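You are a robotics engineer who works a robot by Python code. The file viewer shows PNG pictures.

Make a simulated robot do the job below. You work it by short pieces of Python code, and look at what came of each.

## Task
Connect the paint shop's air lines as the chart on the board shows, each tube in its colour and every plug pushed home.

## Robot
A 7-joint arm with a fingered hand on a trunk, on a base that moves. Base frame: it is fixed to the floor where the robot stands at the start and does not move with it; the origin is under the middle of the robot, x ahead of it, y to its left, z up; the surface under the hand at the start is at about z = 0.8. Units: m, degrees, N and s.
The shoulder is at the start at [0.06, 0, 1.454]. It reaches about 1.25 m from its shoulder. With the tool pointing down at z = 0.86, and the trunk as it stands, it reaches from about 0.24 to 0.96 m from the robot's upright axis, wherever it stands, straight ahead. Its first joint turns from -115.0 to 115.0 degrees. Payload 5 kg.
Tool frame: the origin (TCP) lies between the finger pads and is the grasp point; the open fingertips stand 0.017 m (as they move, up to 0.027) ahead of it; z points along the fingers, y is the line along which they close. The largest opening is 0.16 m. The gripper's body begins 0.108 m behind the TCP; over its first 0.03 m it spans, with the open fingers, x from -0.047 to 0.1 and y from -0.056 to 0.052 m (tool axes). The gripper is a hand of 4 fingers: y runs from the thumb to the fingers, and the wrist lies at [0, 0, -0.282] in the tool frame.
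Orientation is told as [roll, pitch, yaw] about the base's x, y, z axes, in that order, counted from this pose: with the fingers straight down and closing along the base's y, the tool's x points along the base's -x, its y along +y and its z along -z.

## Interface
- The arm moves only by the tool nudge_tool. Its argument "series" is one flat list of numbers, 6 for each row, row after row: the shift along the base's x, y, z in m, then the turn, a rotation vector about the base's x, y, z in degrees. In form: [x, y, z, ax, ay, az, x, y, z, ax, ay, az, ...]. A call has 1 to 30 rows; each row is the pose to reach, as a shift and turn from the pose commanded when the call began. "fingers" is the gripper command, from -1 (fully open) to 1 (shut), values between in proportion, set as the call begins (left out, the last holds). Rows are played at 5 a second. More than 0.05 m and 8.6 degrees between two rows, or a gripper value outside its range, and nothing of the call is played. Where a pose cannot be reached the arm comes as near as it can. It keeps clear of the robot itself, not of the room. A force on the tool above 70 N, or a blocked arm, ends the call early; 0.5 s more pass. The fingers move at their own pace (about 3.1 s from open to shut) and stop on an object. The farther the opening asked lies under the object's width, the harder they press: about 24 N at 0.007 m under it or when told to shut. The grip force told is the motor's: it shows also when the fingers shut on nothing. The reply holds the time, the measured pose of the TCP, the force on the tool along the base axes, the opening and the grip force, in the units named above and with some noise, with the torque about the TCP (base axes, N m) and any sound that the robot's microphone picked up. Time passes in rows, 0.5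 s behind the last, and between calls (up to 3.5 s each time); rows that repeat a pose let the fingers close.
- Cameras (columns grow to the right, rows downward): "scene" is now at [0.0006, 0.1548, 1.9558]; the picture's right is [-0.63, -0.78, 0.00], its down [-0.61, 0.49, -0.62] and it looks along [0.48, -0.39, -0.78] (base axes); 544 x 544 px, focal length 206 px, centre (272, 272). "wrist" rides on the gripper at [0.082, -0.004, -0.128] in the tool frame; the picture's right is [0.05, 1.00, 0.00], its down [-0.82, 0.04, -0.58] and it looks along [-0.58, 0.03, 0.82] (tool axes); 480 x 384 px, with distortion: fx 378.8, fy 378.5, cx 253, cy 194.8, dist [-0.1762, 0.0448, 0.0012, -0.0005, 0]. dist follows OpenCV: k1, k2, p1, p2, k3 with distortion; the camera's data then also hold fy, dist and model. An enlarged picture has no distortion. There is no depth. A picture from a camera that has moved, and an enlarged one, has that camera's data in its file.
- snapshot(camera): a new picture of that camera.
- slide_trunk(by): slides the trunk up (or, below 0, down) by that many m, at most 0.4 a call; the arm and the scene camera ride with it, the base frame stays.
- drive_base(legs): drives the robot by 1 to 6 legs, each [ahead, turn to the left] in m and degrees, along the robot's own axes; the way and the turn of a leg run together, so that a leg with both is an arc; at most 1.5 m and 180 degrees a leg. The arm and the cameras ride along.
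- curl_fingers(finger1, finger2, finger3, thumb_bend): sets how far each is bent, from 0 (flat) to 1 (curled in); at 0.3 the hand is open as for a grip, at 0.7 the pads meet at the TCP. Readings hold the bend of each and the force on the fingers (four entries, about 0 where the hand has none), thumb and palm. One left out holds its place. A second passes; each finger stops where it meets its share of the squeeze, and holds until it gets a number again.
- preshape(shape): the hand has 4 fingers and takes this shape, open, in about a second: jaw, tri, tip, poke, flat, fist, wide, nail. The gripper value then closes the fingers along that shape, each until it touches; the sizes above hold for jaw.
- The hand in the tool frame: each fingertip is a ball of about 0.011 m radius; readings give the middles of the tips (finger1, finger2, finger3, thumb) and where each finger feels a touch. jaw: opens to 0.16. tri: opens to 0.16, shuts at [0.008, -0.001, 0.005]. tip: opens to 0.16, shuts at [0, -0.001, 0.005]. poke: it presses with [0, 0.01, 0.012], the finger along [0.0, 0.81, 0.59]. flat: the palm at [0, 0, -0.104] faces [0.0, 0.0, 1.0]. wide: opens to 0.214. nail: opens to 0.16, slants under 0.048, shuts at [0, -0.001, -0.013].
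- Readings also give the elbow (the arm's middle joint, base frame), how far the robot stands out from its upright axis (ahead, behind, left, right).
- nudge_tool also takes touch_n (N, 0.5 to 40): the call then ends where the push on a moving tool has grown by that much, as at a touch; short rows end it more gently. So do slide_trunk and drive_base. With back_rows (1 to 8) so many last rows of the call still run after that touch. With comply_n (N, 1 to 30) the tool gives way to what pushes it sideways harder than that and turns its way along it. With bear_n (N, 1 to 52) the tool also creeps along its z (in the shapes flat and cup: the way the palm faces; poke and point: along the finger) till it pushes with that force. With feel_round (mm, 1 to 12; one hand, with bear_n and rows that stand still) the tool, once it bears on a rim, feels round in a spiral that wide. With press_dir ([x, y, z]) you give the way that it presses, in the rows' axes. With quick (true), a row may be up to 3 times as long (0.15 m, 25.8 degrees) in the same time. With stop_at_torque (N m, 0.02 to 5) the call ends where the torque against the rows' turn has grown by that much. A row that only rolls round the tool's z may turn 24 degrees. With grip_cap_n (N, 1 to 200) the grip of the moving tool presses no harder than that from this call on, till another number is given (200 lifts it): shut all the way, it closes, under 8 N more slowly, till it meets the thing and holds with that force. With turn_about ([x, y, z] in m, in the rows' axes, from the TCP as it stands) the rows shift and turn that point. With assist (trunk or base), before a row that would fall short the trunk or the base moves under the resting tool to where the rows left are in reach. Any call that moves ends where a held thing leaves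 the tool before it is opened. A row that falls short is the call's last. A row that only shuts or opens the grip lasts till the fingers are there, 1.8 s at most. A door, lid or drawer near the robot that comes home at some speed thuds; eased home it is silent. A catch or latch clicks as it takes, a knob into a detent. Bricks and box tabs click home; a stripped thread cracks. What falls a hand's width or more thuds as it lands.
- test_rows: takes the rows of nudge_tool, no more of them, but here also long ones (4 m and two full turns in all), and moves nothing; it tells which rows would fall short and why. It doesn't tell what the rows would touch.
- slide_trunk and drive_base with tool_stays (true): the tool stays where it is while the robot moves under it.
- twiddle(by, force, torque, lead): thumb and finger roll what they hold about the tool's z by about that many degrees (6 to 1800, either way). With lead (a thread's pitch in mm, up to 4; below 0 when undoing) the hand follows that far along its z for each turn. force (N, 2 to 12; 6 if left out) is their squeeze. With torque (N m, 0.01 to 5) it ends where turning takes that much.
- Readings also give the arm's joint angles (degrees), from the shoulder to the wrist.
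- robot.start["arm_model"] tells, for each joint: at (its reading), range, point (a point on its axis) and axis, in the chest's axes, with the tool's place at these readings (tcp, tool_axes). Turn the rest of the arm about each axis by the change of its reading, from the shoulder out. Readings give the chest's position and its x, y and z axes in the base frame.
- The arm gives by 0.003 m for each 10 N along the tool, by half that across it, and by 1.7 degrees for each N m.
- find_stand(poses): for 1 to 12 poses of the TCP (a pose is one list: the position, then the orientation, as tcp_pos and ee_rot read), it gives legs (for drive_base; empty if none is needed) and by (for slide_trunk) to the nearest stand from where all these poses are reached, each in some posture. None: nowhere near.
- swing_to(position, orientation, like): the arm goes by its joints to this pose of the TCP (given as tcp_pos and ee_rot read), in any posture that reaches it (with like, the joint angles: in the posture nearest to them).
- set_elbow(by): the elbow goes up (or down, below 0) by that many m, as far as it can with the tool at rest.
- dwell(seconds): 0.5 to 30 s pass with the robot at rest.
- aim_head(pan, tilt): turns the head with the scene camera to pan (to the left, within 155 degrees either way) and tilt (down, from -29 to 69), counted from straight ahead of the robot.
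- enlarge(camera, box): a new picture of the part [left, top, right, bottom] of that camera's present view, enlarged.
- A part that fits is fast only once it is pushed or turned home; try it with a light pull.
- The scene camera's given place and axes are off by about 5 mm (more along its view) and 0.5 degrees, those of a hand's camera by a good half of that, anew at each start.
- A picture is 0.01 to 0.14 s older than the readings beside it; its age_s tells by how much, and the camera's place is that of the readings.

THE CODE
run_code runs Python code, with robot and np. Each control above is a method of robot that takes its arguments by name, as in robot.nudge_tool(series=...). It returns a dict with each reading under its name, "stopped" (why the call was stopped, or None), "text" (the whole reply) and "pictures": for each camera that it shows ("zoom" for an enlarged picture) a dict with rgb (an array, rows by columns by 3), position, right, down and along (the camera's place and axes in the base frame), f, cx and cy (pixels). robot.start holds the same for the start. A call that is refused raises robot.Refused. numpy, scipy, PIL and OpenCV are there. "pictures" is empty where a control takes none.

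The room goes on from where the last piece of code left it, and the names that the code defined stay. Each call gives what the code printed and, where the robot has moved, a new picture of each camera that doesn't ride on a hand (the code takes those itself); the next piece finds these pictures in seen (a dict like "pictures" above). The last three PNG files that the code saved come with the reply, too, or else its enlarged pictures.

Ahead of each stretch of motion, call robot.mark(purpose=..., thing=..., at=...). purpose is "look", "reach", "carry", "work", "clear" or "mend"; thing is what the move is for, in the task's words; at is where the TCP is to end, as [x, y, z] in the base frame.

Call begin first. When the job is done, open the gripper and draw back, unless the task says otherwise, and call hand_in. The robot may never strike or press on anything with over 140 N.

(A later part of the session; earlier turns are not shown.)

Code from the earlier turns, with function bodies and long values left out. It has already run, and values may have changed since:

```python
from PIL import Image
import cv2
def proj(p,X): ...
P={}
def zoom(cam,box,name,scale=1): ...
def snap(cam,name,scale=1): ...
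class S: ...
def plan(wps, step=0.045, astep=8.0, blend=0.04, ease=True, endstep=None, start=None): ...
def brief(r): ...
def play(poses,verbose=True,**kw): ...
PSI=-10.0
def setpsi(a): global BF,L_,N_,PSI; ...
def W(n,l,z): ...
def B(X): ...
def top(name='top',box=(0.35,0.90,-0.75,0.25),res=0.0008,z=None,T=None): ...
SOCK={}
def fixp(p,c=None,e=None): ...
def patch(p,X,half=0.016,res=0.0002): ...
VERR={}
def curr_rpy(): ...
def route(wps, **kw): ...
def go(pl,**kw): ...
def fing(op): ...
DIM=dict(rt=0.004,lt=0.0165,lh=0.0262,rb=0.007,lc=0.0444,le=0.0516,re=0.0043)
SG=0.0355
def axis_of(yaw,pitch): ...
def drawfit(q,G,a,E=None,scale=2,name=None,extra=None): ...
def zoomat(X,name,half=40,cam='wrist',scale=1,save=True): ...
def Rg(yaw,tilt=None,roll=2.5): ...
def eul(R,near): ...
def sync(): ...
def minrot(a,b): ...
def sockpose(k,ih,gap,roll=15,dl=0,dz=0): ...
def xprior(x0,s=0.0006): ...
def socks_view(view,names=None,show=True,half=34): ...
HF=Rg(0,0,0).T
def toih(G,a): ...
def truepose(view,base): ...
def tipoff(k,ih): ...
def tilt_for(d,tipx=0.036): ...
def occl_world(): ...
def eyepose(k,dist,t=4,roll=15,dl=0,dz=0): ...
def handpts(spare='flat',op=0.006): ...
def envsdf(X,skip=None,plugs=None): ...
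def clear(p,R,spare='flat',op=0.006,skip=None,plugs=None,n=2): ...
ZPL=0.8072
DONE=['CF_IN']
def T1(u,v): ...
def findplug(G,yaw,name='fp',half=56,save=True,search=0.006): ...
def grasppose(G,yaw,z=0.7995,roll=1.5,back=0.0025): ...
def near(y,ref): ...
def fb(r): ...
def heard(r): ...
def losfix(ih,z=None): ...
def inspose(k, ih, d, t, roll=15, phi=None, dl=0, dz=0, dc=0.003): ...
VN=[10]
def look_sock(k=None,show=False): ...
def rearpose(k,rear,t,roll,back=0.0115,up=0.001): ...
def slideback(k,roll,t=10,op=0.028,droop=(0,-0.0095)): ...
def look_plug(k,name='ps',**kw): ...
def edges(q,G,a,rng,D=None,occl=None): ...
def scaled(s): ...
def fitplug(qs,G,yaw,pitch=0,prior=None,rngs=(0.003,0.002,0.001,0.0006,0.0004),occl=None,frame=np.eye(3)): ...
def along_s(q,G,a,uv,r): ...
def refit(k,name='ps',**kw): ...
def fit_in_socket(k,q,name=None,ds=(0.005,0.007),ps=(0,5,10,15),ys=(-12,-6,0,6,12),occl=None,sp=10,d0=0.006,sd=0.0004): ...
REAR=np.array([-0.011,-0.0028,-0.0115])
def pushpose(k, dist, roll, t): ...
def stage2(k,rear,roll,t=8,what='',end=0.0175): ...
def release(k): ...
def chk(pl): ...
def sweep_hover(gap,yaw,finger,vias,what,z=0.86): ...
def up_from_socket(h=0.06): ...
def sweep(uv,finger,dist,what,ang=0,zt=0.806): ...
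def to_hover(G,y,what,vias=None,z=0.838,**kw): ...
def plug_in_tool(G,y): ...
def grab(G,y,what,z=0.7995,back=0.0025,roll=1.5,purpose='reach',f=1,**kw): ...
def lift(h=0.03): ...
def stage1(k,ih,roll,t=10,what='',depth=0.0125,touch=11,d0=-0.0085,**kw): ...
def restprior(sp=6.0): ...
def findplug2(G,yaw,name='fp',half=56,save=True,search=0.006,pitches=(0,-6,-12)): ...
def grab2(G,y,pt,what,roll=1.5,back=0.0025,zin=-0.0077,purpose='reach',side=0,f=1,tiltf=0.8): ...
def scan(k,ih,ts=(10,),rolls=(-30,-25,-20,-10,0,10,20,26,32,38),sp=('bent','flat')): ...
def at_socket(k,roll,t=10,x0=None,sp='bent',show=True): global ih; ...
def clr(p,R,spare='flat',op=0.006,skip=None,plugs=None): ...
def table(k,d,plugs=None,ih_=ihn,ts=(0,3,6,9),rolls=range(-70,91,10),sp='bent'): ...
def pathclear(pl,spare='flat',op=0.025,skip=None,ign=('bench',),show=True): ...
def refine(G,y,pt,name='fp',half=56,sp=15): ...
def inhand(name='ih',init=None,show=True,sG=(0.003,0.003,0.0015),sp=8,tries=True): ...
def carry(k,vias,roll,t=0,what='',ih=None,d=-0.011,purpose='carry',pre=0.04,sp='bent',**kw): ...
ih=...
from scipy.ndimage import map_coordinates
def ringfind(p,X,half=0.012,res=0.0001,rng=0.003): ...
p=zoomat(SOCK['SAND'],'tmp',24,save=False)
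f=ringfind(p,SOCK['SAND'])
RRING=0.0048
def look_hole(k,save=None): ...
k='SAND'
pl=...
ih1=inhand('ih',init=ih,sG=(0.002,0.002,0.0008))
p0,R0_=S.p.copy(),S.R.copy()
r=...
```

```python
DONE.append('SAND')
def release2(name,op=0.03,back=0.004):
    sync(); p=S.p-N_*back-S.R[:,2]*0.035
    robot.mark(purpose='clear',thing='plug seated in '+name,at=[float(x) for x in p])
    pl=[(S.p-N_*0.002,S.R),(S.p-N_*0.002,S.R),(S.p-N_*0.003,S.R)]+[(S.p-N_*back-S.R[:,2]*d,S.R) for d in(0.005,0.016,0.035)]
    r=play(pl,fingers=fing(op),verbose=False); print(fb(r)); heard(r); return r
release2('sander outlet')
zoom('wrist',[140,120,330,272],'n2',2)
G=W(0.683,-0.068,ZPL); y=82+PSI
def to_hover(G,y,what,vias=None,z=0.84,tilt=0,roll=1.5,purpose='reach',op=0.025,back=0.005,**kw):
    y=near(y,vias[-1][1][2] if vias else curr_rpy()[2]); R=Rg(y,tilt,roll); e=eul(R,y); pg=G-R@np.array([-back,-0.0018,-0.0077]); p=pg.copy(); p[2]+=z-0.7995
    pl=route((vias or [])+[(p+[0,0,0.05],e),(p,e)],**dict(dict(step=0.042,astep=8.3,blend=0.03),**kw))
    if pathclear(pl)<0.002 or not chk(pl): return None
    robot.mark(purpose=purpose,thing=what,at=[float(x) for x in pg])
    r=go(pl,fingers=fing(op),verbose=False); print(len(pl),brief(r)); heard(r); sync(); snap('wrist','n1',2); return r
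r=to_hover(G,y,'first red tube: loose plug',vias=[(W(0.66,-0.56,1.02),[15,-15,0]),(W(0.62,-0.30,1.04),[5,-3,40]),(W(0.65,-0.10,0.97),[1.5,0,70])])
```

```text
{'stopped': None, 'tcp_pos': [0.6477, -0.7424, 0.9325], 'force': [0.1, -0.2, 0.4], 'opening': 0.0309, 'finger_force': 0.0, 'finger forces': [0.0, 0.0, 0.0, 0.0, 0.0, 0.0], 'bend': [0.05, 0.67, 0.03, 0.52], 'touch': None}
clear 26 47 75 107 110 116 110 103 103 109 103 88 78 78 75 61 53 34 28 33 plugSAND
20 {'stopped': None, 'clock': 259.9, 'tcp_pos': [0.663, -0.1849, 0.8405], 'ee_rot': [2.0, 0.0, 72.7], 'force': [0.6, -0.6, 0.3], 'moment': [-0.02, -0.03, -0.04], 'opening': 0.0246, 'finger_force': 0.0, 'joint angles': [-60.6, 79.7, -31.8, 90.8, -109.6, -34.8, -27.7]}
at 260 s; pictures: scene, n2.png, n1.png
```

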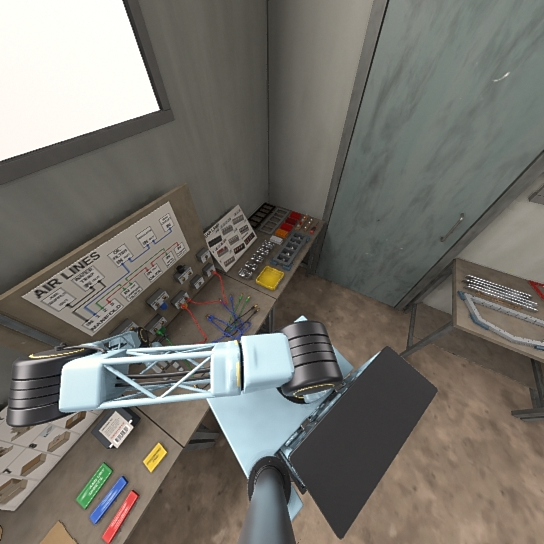

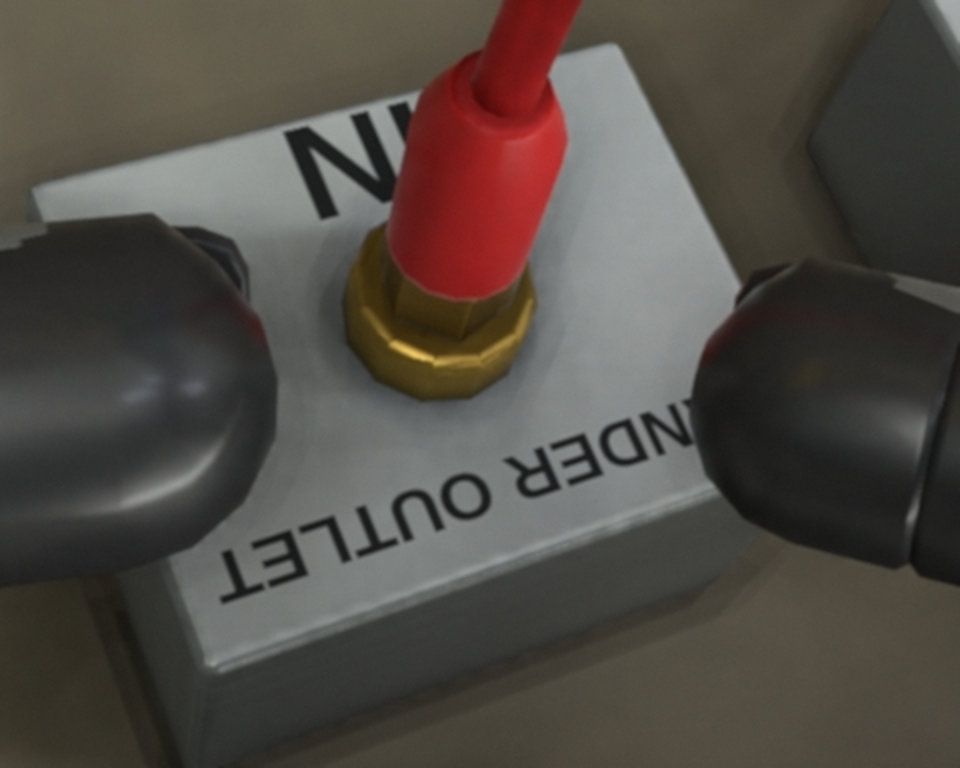

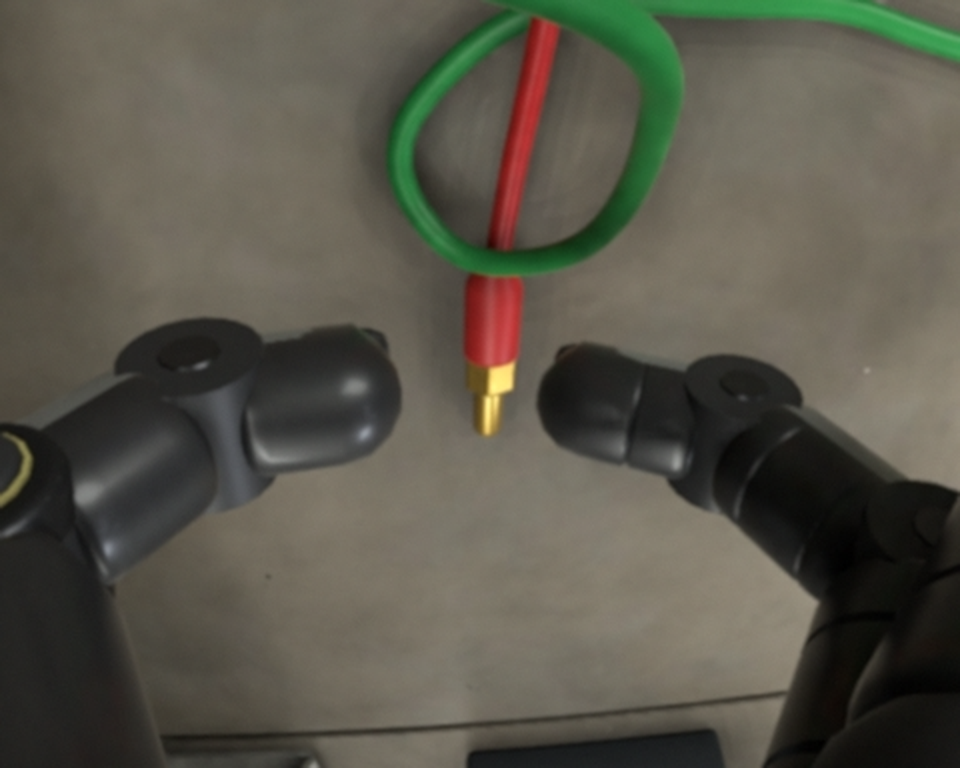

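```python
sync()
G,y,pt=findplug2(G,y,search=0.01)
def grab2(G,y,pt,what,roll=1.5,back=0.005,zin=-0.0085,purpose='reach',side=0,f=1,tilt=0,zmin=0.7990):
    sync(); y=near(y,curr_rpy()[2]); R=Rg(y,tilt,roll); e=eul(R,y)
    p=G-R@np.array([-back,-0.0018+side,zin]); p[2]=max(p[2],zmin)
    h=S.p[2]-p[2]
    pl=route([(p+[0,0,min(0.018,h*0.6)],e),(p+[0,0,0.002],e)],step=0.009,blend=0.004)+[(p,R)]
    if pathclear(pl,show=False)<0.001: pathclear(pl); return None
    robot.mark(purpose=purpose,thing=what,at=[float(x) for x in p])
    r=go(pl,touch_n=7,verbose=False); print(fb(r))
    if r['stopped']: return r
    r=play([(p,R)],fingers=f,verbose=False); print(fb(r))
    sync(); a=HF.T@S.R.T@axis_of(y,pt); S.g0=(S.R.T@(G-S.p),np.degrees(np.arctan2(a[1],a[0])),np.degrees(np.arcsin(a[2]))); print('expected in hand',(S.g0[0]*1000).round(1),np.round(S.g0[1:],1)); return r
```

```text
plug [ 0.6837 -0.0626  0.8071] yaw 82.3 pitch -1.2 inl 1.00 score 56
plug [ 0.6837 -0.0628  0.8074] yaw 82.3 pitch -1.5 inl 1.00 score 57
at 260 s; pictures: fp.png
```

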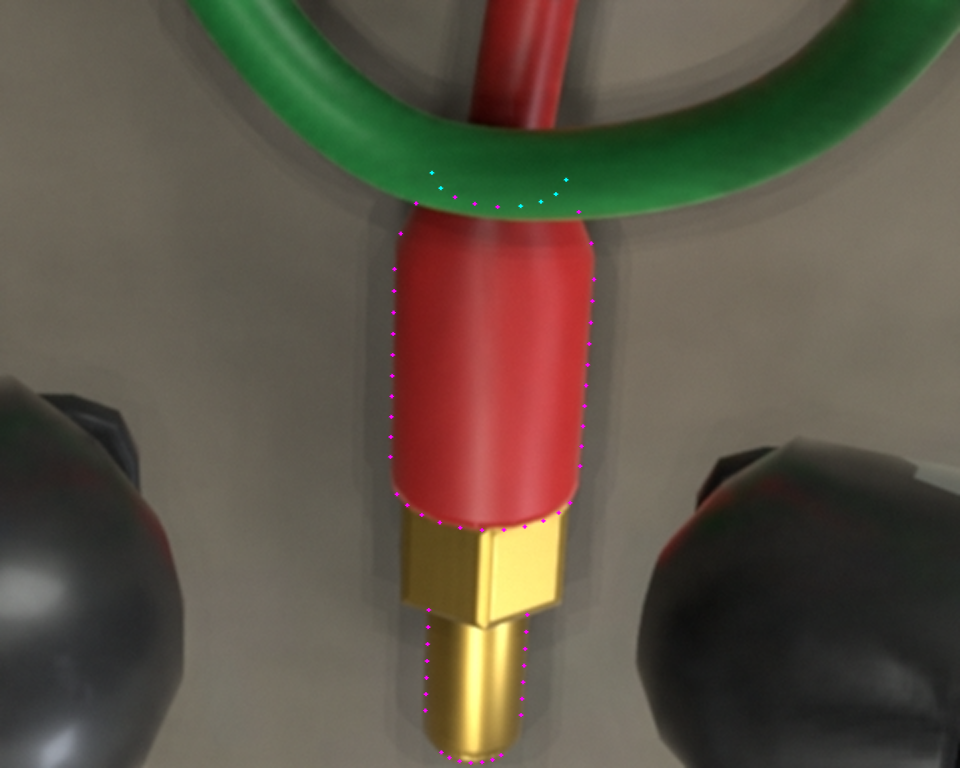

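```python
r=grab2(G,y,pt,'first red tube: loose plug')
ih=inhand('ih0',init=S.g0,sG=(0.001,0.003,0.0007),sp=2,tries=False)
robot.mark(purpose='carry',thing='first red tube: plug to manifold 3',at=[float(x) for x in inspose('M3',ih,-0.011,8,30)[0]])
r=play([(S.p+[0,0,z],S.R) for z in (0.004,0.012,0.025)],verbose=False); print(fb(r))
ih=inhand('ih',init=ih,sG=(0.0005,0.003,0.003),sp=2,tries=False); snap('wrist','n1',2)
for t in(5,7,9,11):
    print(t,' '.join('%d:%.0f/%.0f'%(ro,clr(*inspose('M3',ih,0.010,t,ro),'bent',skip='M3')[0]*1000,clr(*inspose('M3',ih,0.018,t,ro),'bent',skip='M3')[0]*1000) for ro in range(20,56,4)))
```

```text
{'stopped': None, 'tcp_pos': [0.6587, -0.1785, 0.8016], 'force': [0.3, -0.4, 0.3], 'opening': 0.0246, 'finger_force': 0.1, 'finger forces': [0.1, 0.1, 0.1, 0.0, 0.1, 0.0], 'bend': [0.02, 0.7, 0.02, 0.54], 'touch': None}
{'stopped': None, 'tcp_pos': [0.6582, -0.1786, 0.8021], 'force': [-0.3, 0.3, 2.8], 'opening': 0.0056, 'finger_force': 24.2, 'finger forces': [1.4, 18.7, 0.7, 0.0, 18.8, 0.1], 'bend': [0.11, 0.74, 0.12, 0.87], 'touch': [[0.0303, 0.1127, 0.0039], [0.0001, 0.0065, -0.0092], [-0.0302, 0.1135, 0.0044], [-0.0013, -0.0057, -0.0109]]}
expected in hand [-4.6 -2.7 -7.8] [ 0.1 -1.3]
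in hand G [-5.2 -1.2 -8.3] yaw -0.6 pitch -1.6 inl 0.97 score 30 scale 0.998
{'stopped': None, 'tcp_pos': [0.6602, -0.1787, 0.8263], 'force': [0.5, 0.1, -1.3], 'opening': 0.0046, 'finger_force': 23.8, 'finger forces': [0.1, 19.7, 0.0, 0.1, 19.7, 0.1], 'bend': [0.26, 0.74, 0.26, 0.87], 'touch': [None, [0.0, 0.0046, -0.0085], None, [0.0, -0.0066, -0.0094]]}
in hand G [-5.3 -1.4 -7.9] yaw -0.5 pitch -1.2 inl 0.97 score 31 scale 0.995
5 20:-3/-11 24:-2/-10 28:-2/-10 32:-2/-10 36:-2/-9 40:-1/-9 44:-0/-2 48:-2/-3 52:-5/-6
7 20:-1/-9 24:-1/-9 28:1/-5 32:3/-5 36:2/-5 40:3/-5 44:1/-0 48:-0/-2 52:-3/-6
9 20:-1/-9 24:-1/-9 28:0/-4 32:5/-0 36:5/-2 40:4/-1 44:2/0 48:1/-2 52:-1/-5
11 20:-2/-10 24:-2/-9 28:-0/-4 32:4/2 36:6/2 40:5/3 44:4/1 48:3/-1 52:1/-4
at 265 s; pictures: scene, ih0.png, ih.png, n1.png
```

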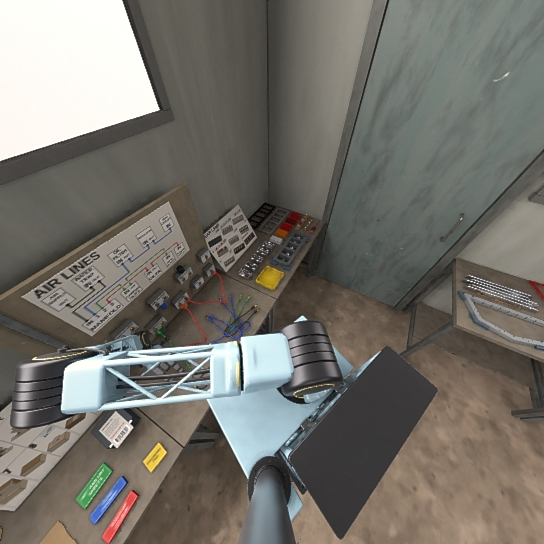

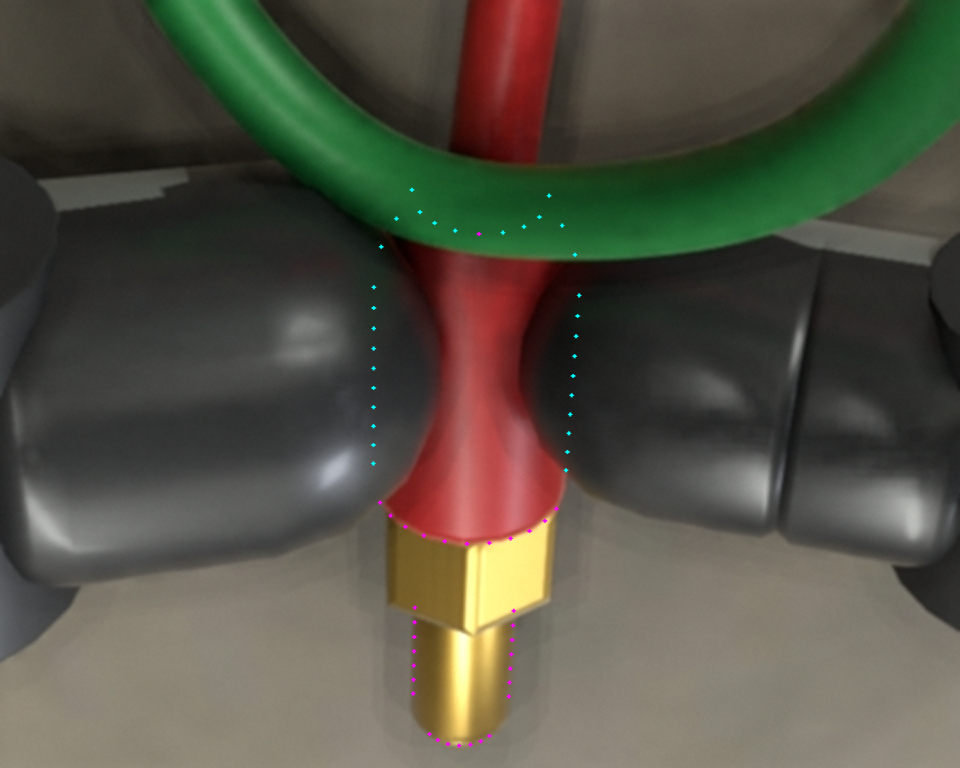

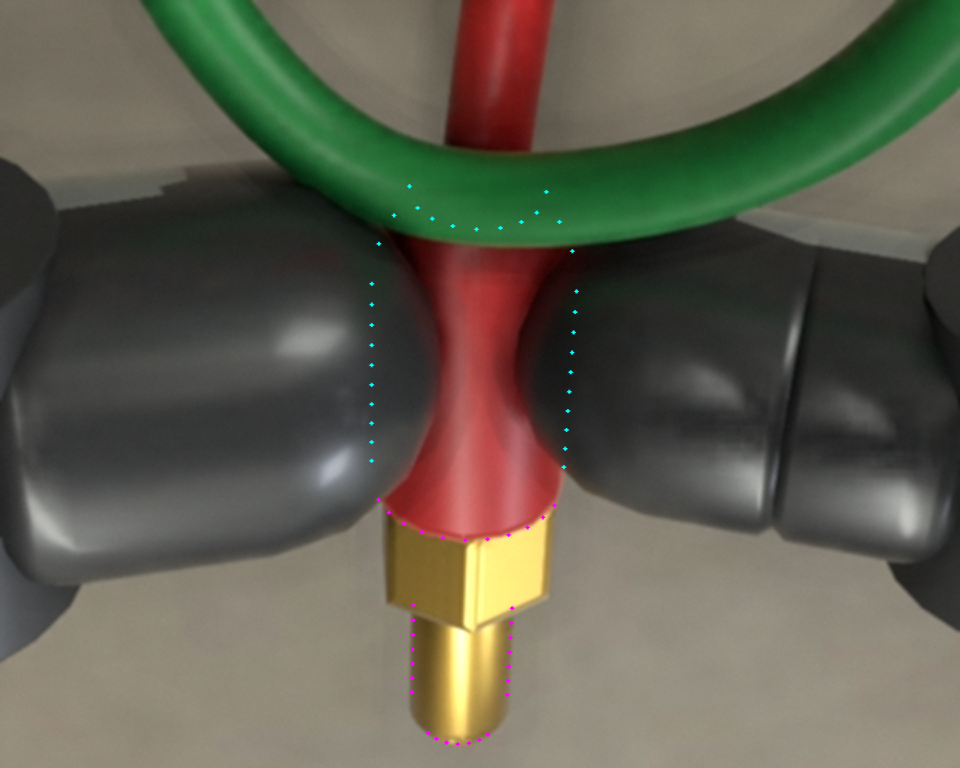

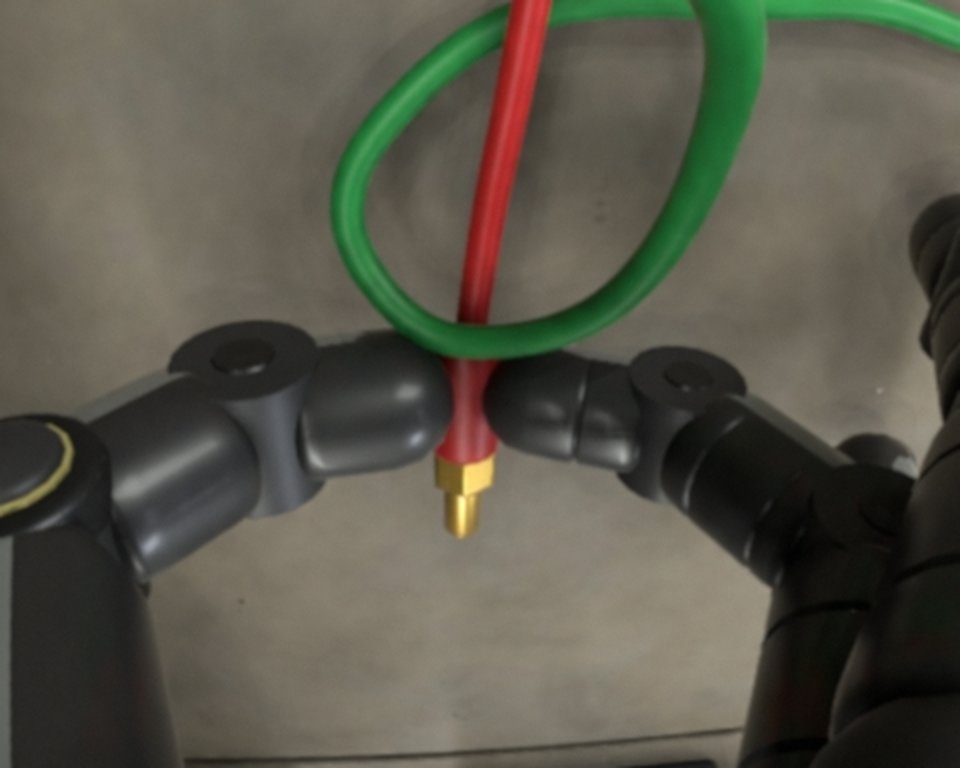

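```python
r=carry('M3',[(W(.675,-.025,0.85),[3,0,62]),(W(.67,-.015,0.885),[14,-3,30]),(W(.69,-.04,0.90),[30,-7,0])],36,t=9,what='first red tube: plug to manifold 3',ih=ih,pre=0.025,step=0.03,blend=0.015)
if r:
    print(fb(r)); k='M3'; look_hole(k); ih=inhand('ih',init=ih,sG=(0.0005,0.003,0.002),sp=2,tries=False); tipoff(k,ih); snap('wrist','n1',2); top('top1')
```

```text
clear 19 36 40 44 44 41 42 42 45 38 33 25 13 11 plugCF_IN
14 {'stopped': None, 'clock': 268.3, 'tcp_pos': [0.7238, -0.172, 0.9021], 'ee_rot': [37.0, -8.5, -14.9], 'force': [0.9, -1.4, -0.3], 'moment': [0.01, -0.04, 0.03], 'opening': 0.0045, 'finger_force': 24.5, 'joint angles': [-41.3, 75.1, -21.4, 94.6, -76.3, -53.0, 11.4]}
{'stopped': None, 'tcp_pos': [0.7238, -0.172, 0.9021], 'force': [0.9, -1.4, -0.3], 'opening': 0.0045, 'finger_force': 24.5, 'finger forces': [0.0, 19.6, 0.0, 0.0, 21.3, 0.0], 'bend': [0.26, 0.74, 0.26, 0.87], 'touch': [None, [0.0, 0.004, -0.0077], None, [0.0008, -0.0071, -0.0088]]}
hole M3 score 0.60 offset [-0.  -0.4 -0.5]
in hand G [-5.2 -1.4 -7.6] yaw 0.1 pitch -1.4 inl 0.98 score 36 scale 0.996
tip from mouth (n,l,z) mm [-12.1   2.4  -2.7] plug yaw -4.4 pitch 7.4
at 268 s; pictures: scene, ih.png, n1.png, top1.png
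```

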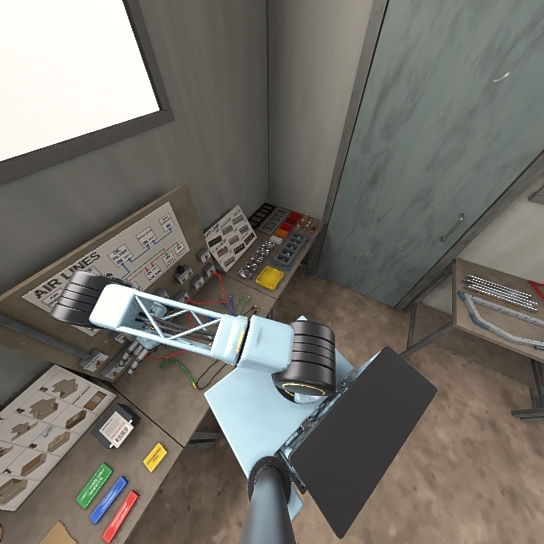

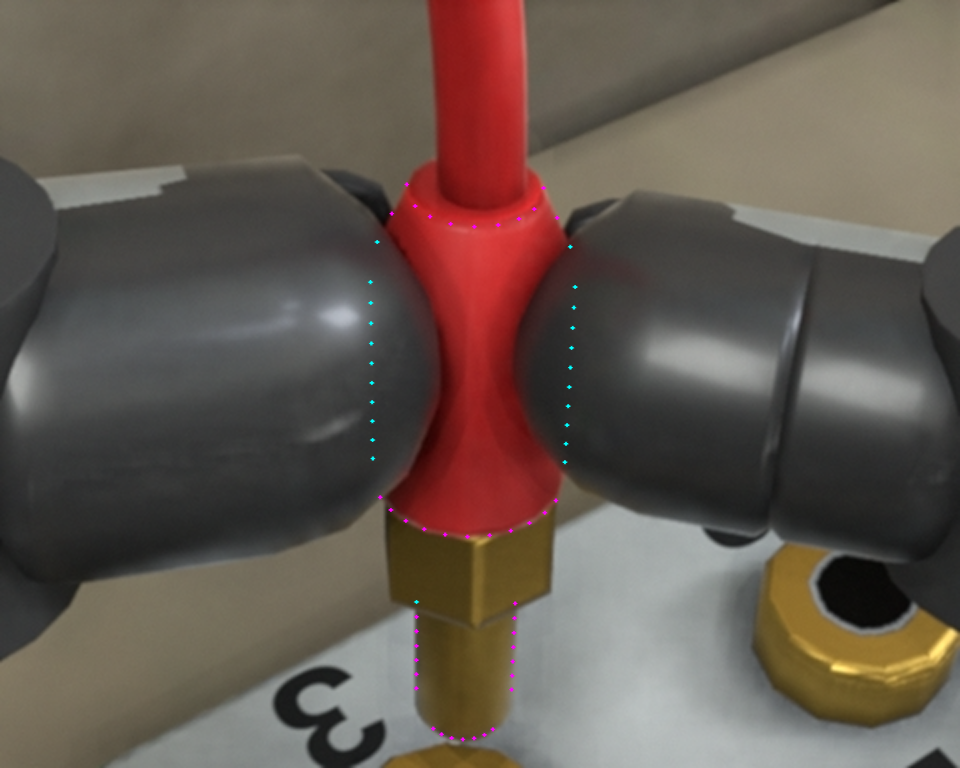

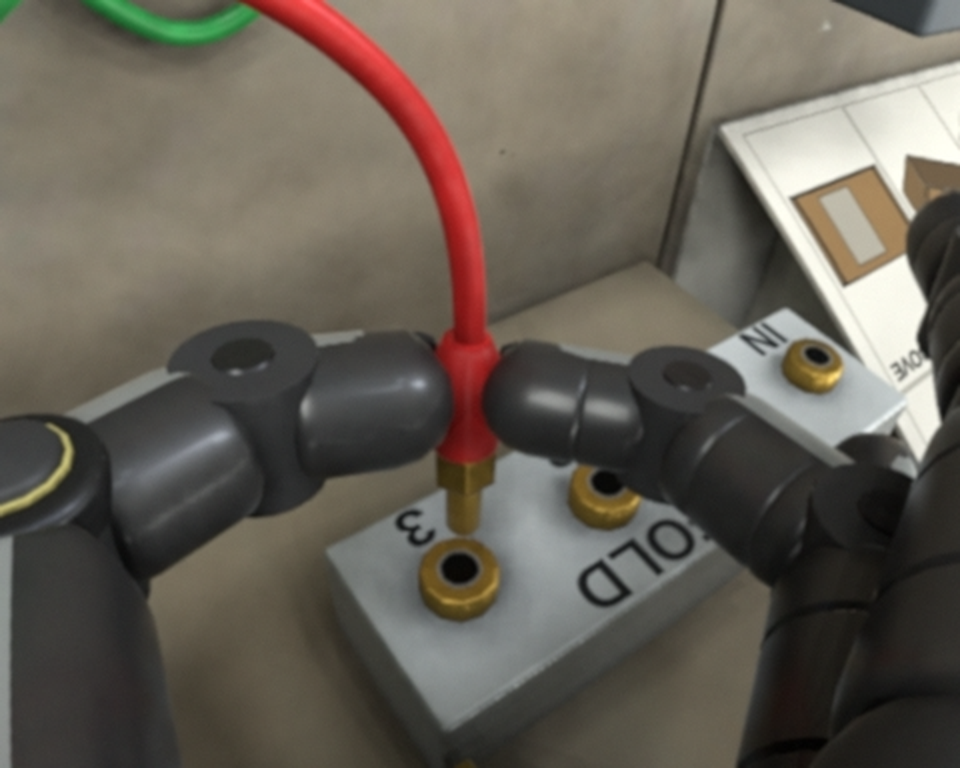

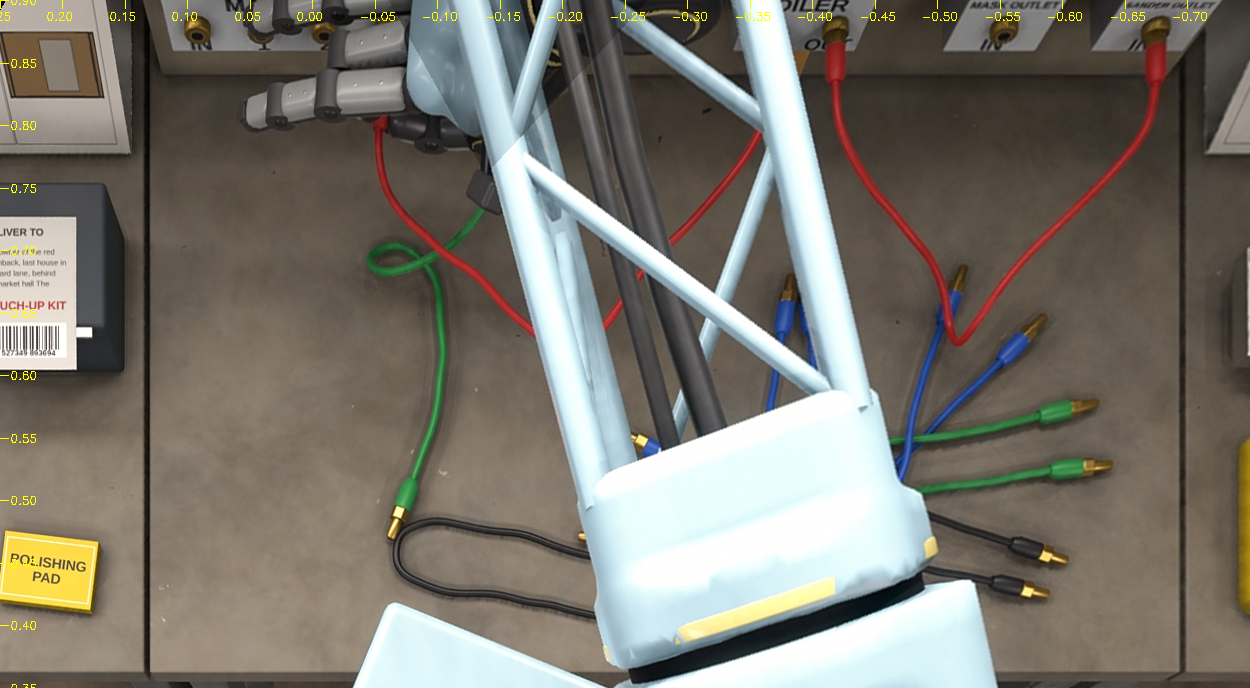

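```python
def pivpath(k,ih,t,roll,ds,gap=0.0008,dc=0.002):
    # the hand keeps its lean; the pinch moves so that the plug swings into line as it goes deeper
    G,y,pp=ih; a=HF@axis_of(y,pp); Rh=Rg(PSI,-t,roll)@minrot(a,HF[:,0]); ax=Rh@a
    s=(np.array([0,G[1],-0.0128])-G)@a if pp<-12 else -G[0]/a[0]
    C=G+a*s; Lp=SG-s; lat=ax-N_*(ax@N_); th0=np.arcsin(np.linalg.norm(lat)); lat=lat/max(np.linalg.norm(lat),1e-9); out=[]
    for d in ds:
        th=min(th0,np.arcsin(min(1,gap/max(d,1e-6)))*np.clip((0.016-d)/0.008,0,1)); u=N_*np.cos(th)+lat*np.sin(th); m=max(dc,d/2)
        tip=SOCK[k]+N_*m+u*(d-m)/np.cos(th); out.append((tip-u*Lp-Rh@C,Rh))
    return out
ds=np.array([-9,-6,-3.5,-1,1,3,5,6.5,8,10,12,14,16])/1000
pl=pivpath(k,ih,9.5,36,ds); pathclear(pl,'bent',0.005,skip=k)
print([(B(p-pl[-1][0])*1000).round(1) for p,R in pl])
robot.mark(purpose='work',thing='first red tube: plug into manifold 3',at=[float(x) for x in pl[-1][0]])
r=play(pl,touch_n=16,verbose=False); print(fb(r)); heard(r)
sync(); S.p=S.p-S.off; VN[0]+=1; S.view='w%03d'%VN[0]; VERR[S.view]=np.r_[-S.off,0,0,0]
zoom('wrist',[140,136,330,288],'ps',1); f,rear=refit(k,sd=0.005,d0=0.009,ds=(0.002,0.005,0.007,0.009,0.011,0.013),ps=(0,4,8),ys=(-6,-3,0))
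```

```text
clear 11 11 11 11 10 9 8 7 6 4 3 3 1 bossWT_OUT
[array([-24.4,   5. ,  -6.9]), array([-21.4,   4.7,  -6.5]), array([-18.9,   4.5,  -6.2]), array([-16.4,   4.2,  -5.8]), array([-14.4,   4. ,  -5.6]), array([-12.4,   3.9,  -5.3]), array([-10.5,   3.6,  -4.9]), array([-9.2,  2.7, -3.7]), array([-7.8,  2.2, -3. ]), array([-5.9,  1.3, -1.7]), array([-4. ,  0.7, -0.9]), array([-2. ,  0.3, -0.4]), array([0., 0., 0.])]
{'stopped': None, 'tcp_pos': [0.7447, -0.1803, 0.9087], 'force': [-12.2, 3.5, -1.8], 'opening': 0.0036, 'finger_force': 23.8, 'finger forces': [0.0, 22.1, 0.1, 0.1, 24.6, 0.0], 'bend': [0.26, 0.74, 0.27, 0.86], 'touch': [None, [-0.0018, 0.0049, -0.0053], None, [-0.0015, -0.0069, -0.007]]}
M3 depth 13.7 mm yaw -10.6 pitch 13.3 inl 0.67 score 14
rear in tool [ 7.8 -1.8 -0.5] rel sock [-34.9   6.6  -8.4]
at 271 s; pictures: scene, ps.png
```

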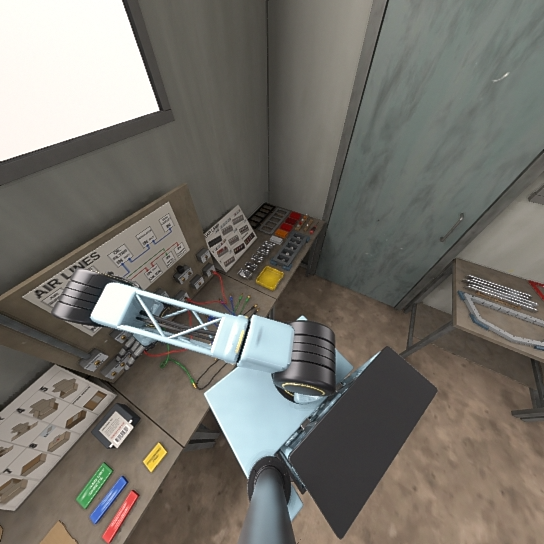

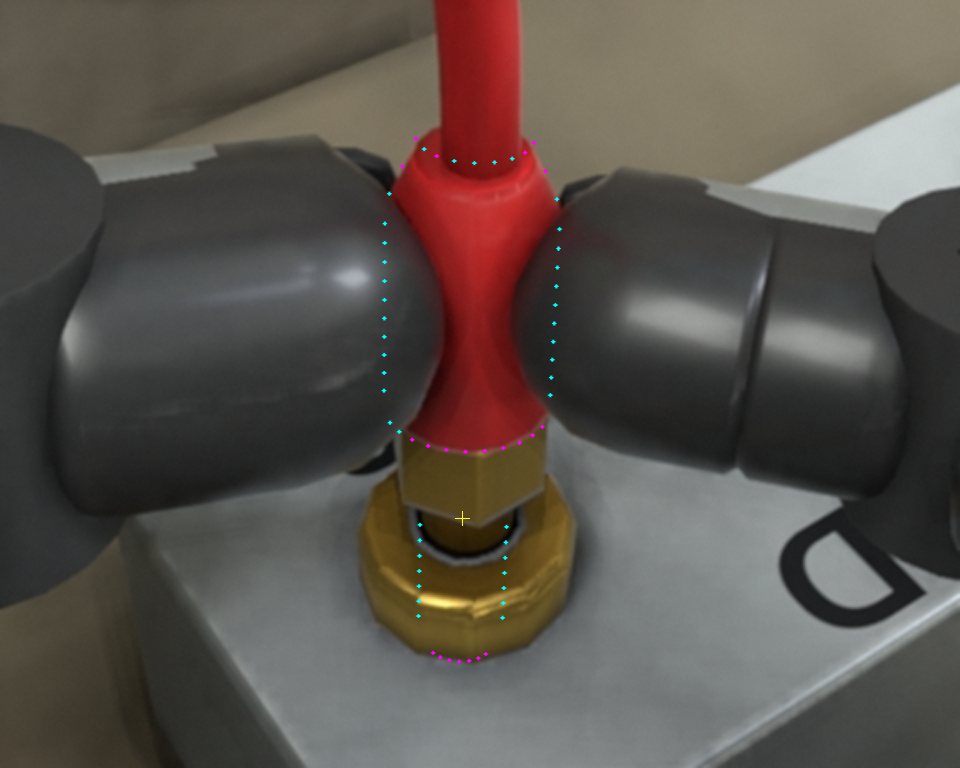

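```python
S.p,S.R=pl[-1]
pl2=[pivpath(k,ih,t_,36,[d])[0] for t_,d in[(11,0.0165),(12.5,0.018),(12.5,0.020),(12.5,0.022),(12.5,0.024)]]
pathclear([(p-N_*0.0045,R) for p,R in pl2],'bent',0.005,skip=k)
r=play(pl2,touch_n=12,verbose=False); print(fb(r)); heard(r)
zoom('wrist',[140,136,330,288],'n2',2)
```

```text
clear 3 3 3 3 3 plugCF_IN
{'stopped': None, 'tcp_pos': [0.7498, -0.1823, 0.9106], 'force': [-19.5, 3.7, -0.8], 'opening': 0.0036, 'finger_force': 24.2, 'finger forces': [0.0, 25.9, 0.0, 0.0, 26.0, 0.0], 'bend': [0.26, 0.74, 0.27, 0.86], 'touch': [None, [-0.0037, 0.0046, -0.0045], None, [-0.0035, -0.0073, -0.0058]]}
at 273 s; pictures: scene, n2.png
```

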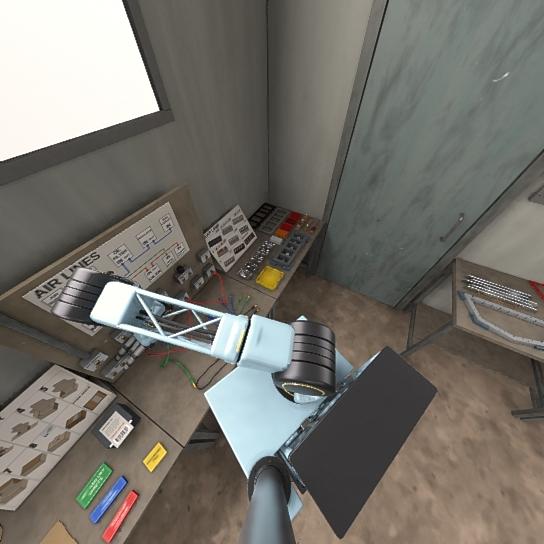

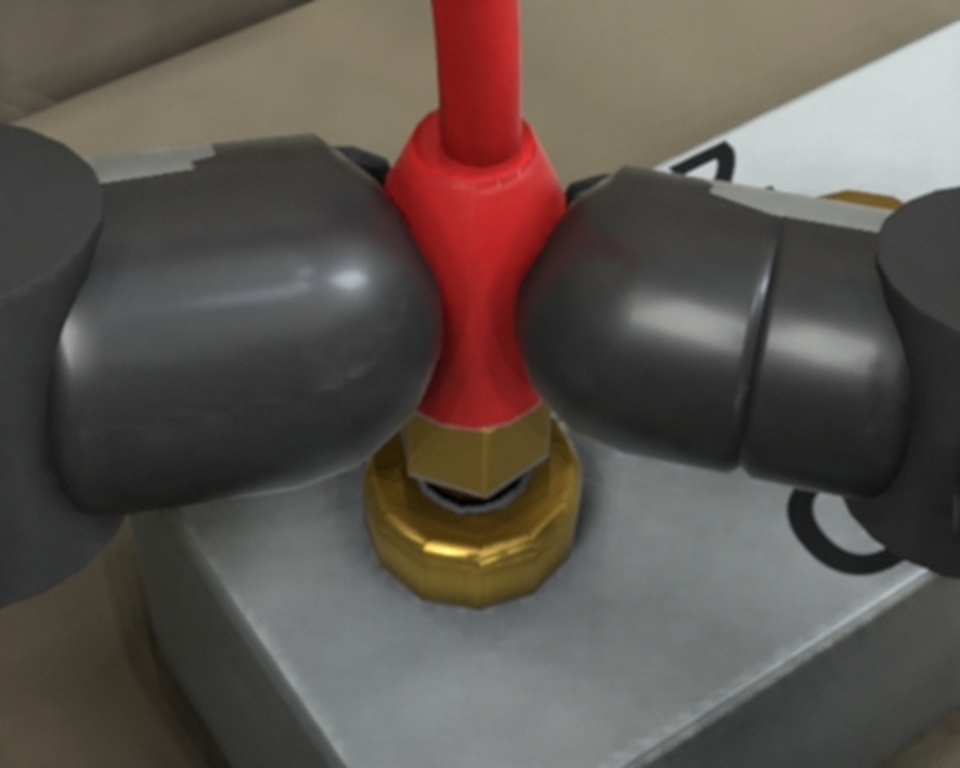

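```python
def slideback(k,roll,depth,t=9,op=0.024,droop=(0,-0.001)):
    # from the commanded pose in S.p,S.R
    rear=SOCK[k]-N_*(0.0502-depth)+L_*droop[0]+np.array([0,0,droop[1]])
    p,R=rearpose(k,rear,t,roll,back=0.0135); p0=S.p.copy()
    pl=[(p0-N_*0.003,S.R),(p0-N_*0.005,S.R)]+plan([(p,R)],step=0.009,astep=3,start=(p0-N_*0.005,S.R))
    pathclear(pl[2:],'flat',op,skip=k)
    r=play(pl,fingers=fing(op),verbose=False); print(fb(r)); heard(r); return r
def look_plug2(k,name='ps',d0=0.011,sd=0.004,sp=3):
    sync(); S.p=S.p-S.off; VN[0]+=1; S.view='w%03d'%VN[0]; VERR[S.view]=np.r_[-S.off,0,0,0]
    zoom('wrist',[140,160,330,312],name,1); q=fixp(P[name],e=VERR[S.view]); oc=occl_world()+[(SOCK[k]+N_*0.006,0.0075),(SOCK[k]+N_*0.014,0.0075)]
    def pri(g,y,p):
        a=axis_of(y,p); v=SOCK[k]-g; o=v-a*(v@a); return list(o/0.0004)+[(p-1)/sp,(y-PSI)/sp,(SG-v@a-d0)/sd]
    best=None
    for d in np.arange(max(0.003,d0-0.006),min(0.0181,d0+0.0061),0.002):
        a=axis_of(PSI,1); f=fitplug([q],SOCK[k]-a*(SG-d),PSI,1,prior=pri,occl=oc,rngs=(0.002,0.0012,0.0008,0.0005)); s=f[4][0][2].sum()*f[3]
        if best is None or s>best[0]: best=(s,f)
    G,y,p,inl,E=best[1]; a=axis_of(y,p); d=SG-(SOCK[k]-G)@a
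    print(k,'depth %.1f mm yaw %.1f pitch %.1f inl %.2f score %.0f'%(d*1000,y-PSI,p,inl,best[0])); drawfit(q,G,a,E[0],2,name,extra=[SOCK[k]])
    rear=G-a*(DIM['le']-SG); print('rear in tool',(S.R.T@(rear-S.p)*1000).round(1)); return d,rear
r=slideback(k,36,0.013)
d,rear=look_plug2(k,d0=0.013)
```

```text
clear -0 3 6 8 8 plugCF_IN
{'stopped': None, 'tcp_pos': [0.7252, -0.1748, 0.9067], 'force': [0.1, 0.1, 0.2], 'opening': 0.0246, 'finger_force': 0.0, 'finger forces': [0.0, 0.0, 0.0, 0.0, 0.0, 0.1], 'bend': [0.01, 0.69, 0.02, 0.54], 'touch': None}
M3 depth 12.3 mm yaw 0.1 pitch 2.3 inl 1.00 score 35
rear in tool [-12.5  -3.   -9.8]
at 274 s; pictures: scene, ps.png
```

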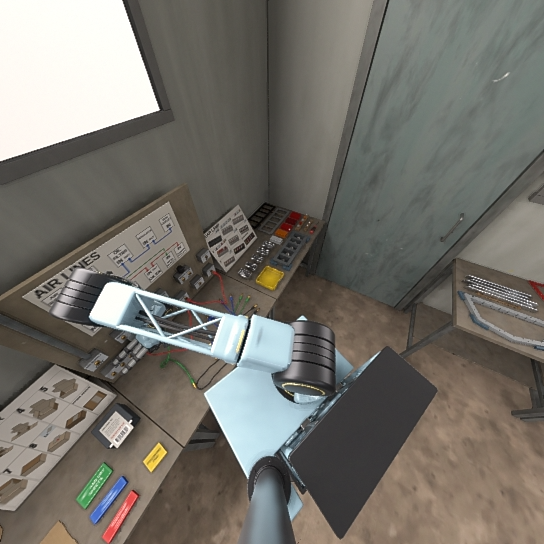

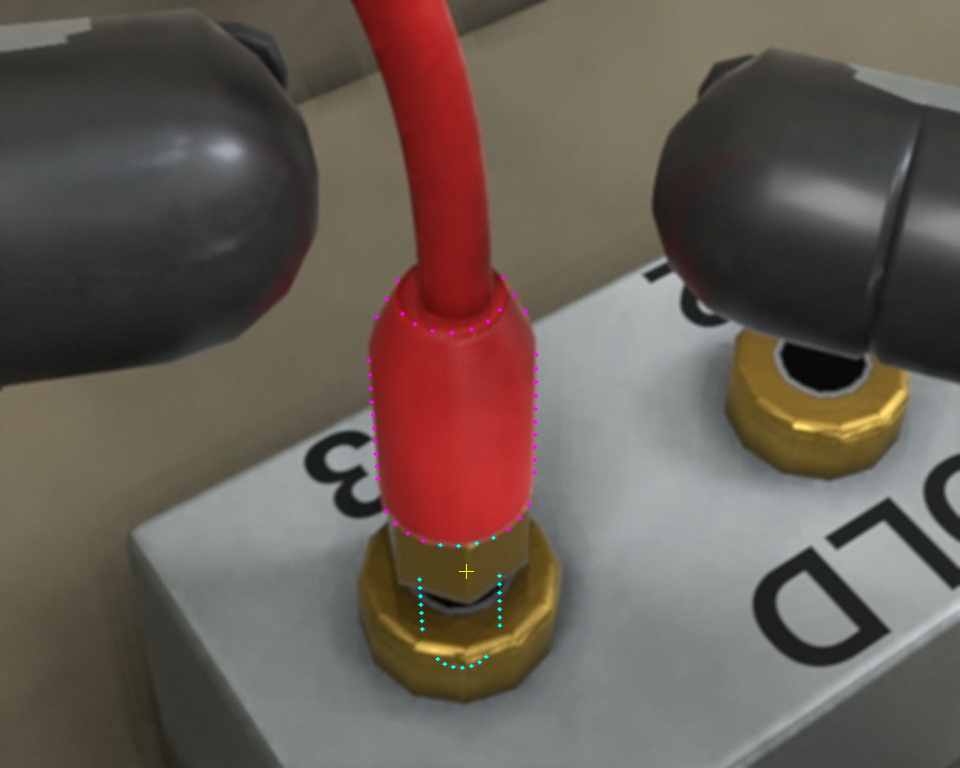

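```python
def stage2b(k,rear,what='',end=0.0205):
    R=S.R.copy(); dist=(SOCK[k]-rear)@N_
    P_=lambda dd:(SOCK[k]-N_*dd-R@REAR,R)
    robot.mark(purpose='work',thing=what,at=[float(x) for x in P_(0.030)[0]])
    p=rear-N_*0.001-R@REAR
    r=play([((S.p+p)/2,R),(p,R)],fingers=1,verbose=False)
    if r['opening']>0.002: r=play([(p,R)],fingers=1,verbose=False)
    print(fb(r))
    pl=[P_(d) for d in list(np.arange(dist-0.002,end+0.0005,-0.0025))+[end]]
    r=play(pl,touch_n=32,verbose=False); print(fb(r)); heard(r); return r
r=stage2b(k,rear,'first red tube: push plug home in manifold 3')
zoom('wrist',[140,160,330,312],'n2',2)
```

```text
{'stopped': None, 'tcp_pos': [0.7261, -0.1747, 0.9049], 'force': [0.0, 0.1, -1.4], 'opening': 0.0001, 'finger_force': 23.7, 'finger forces': [0.1, 0.0, 0.0, 0.0, 0.1, 0.1], 'bend': [0.09, 0.75, 0.08, 0.85], 'touch': None}
{'stopped': None, 'tcp_pos': [0.7346, -0.1739, 0.9053], 'force': [-22.3, 2.7, 0.1], 'opening': 0.0001, 'finger_force': 24.3, 'finger forces': [0.0, 0.6, 0.0, 0.0, 6.2, 0.0], 'bend': [0.27, 0.76, 0.26, 0.86], 'touch': [None, [-0.0078, 0.001, -0.0118], None, [-0.0084, -0.0081, -0.0145]]}
['heard: snap']
at 278 s; pictures: scene, n2.png
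```

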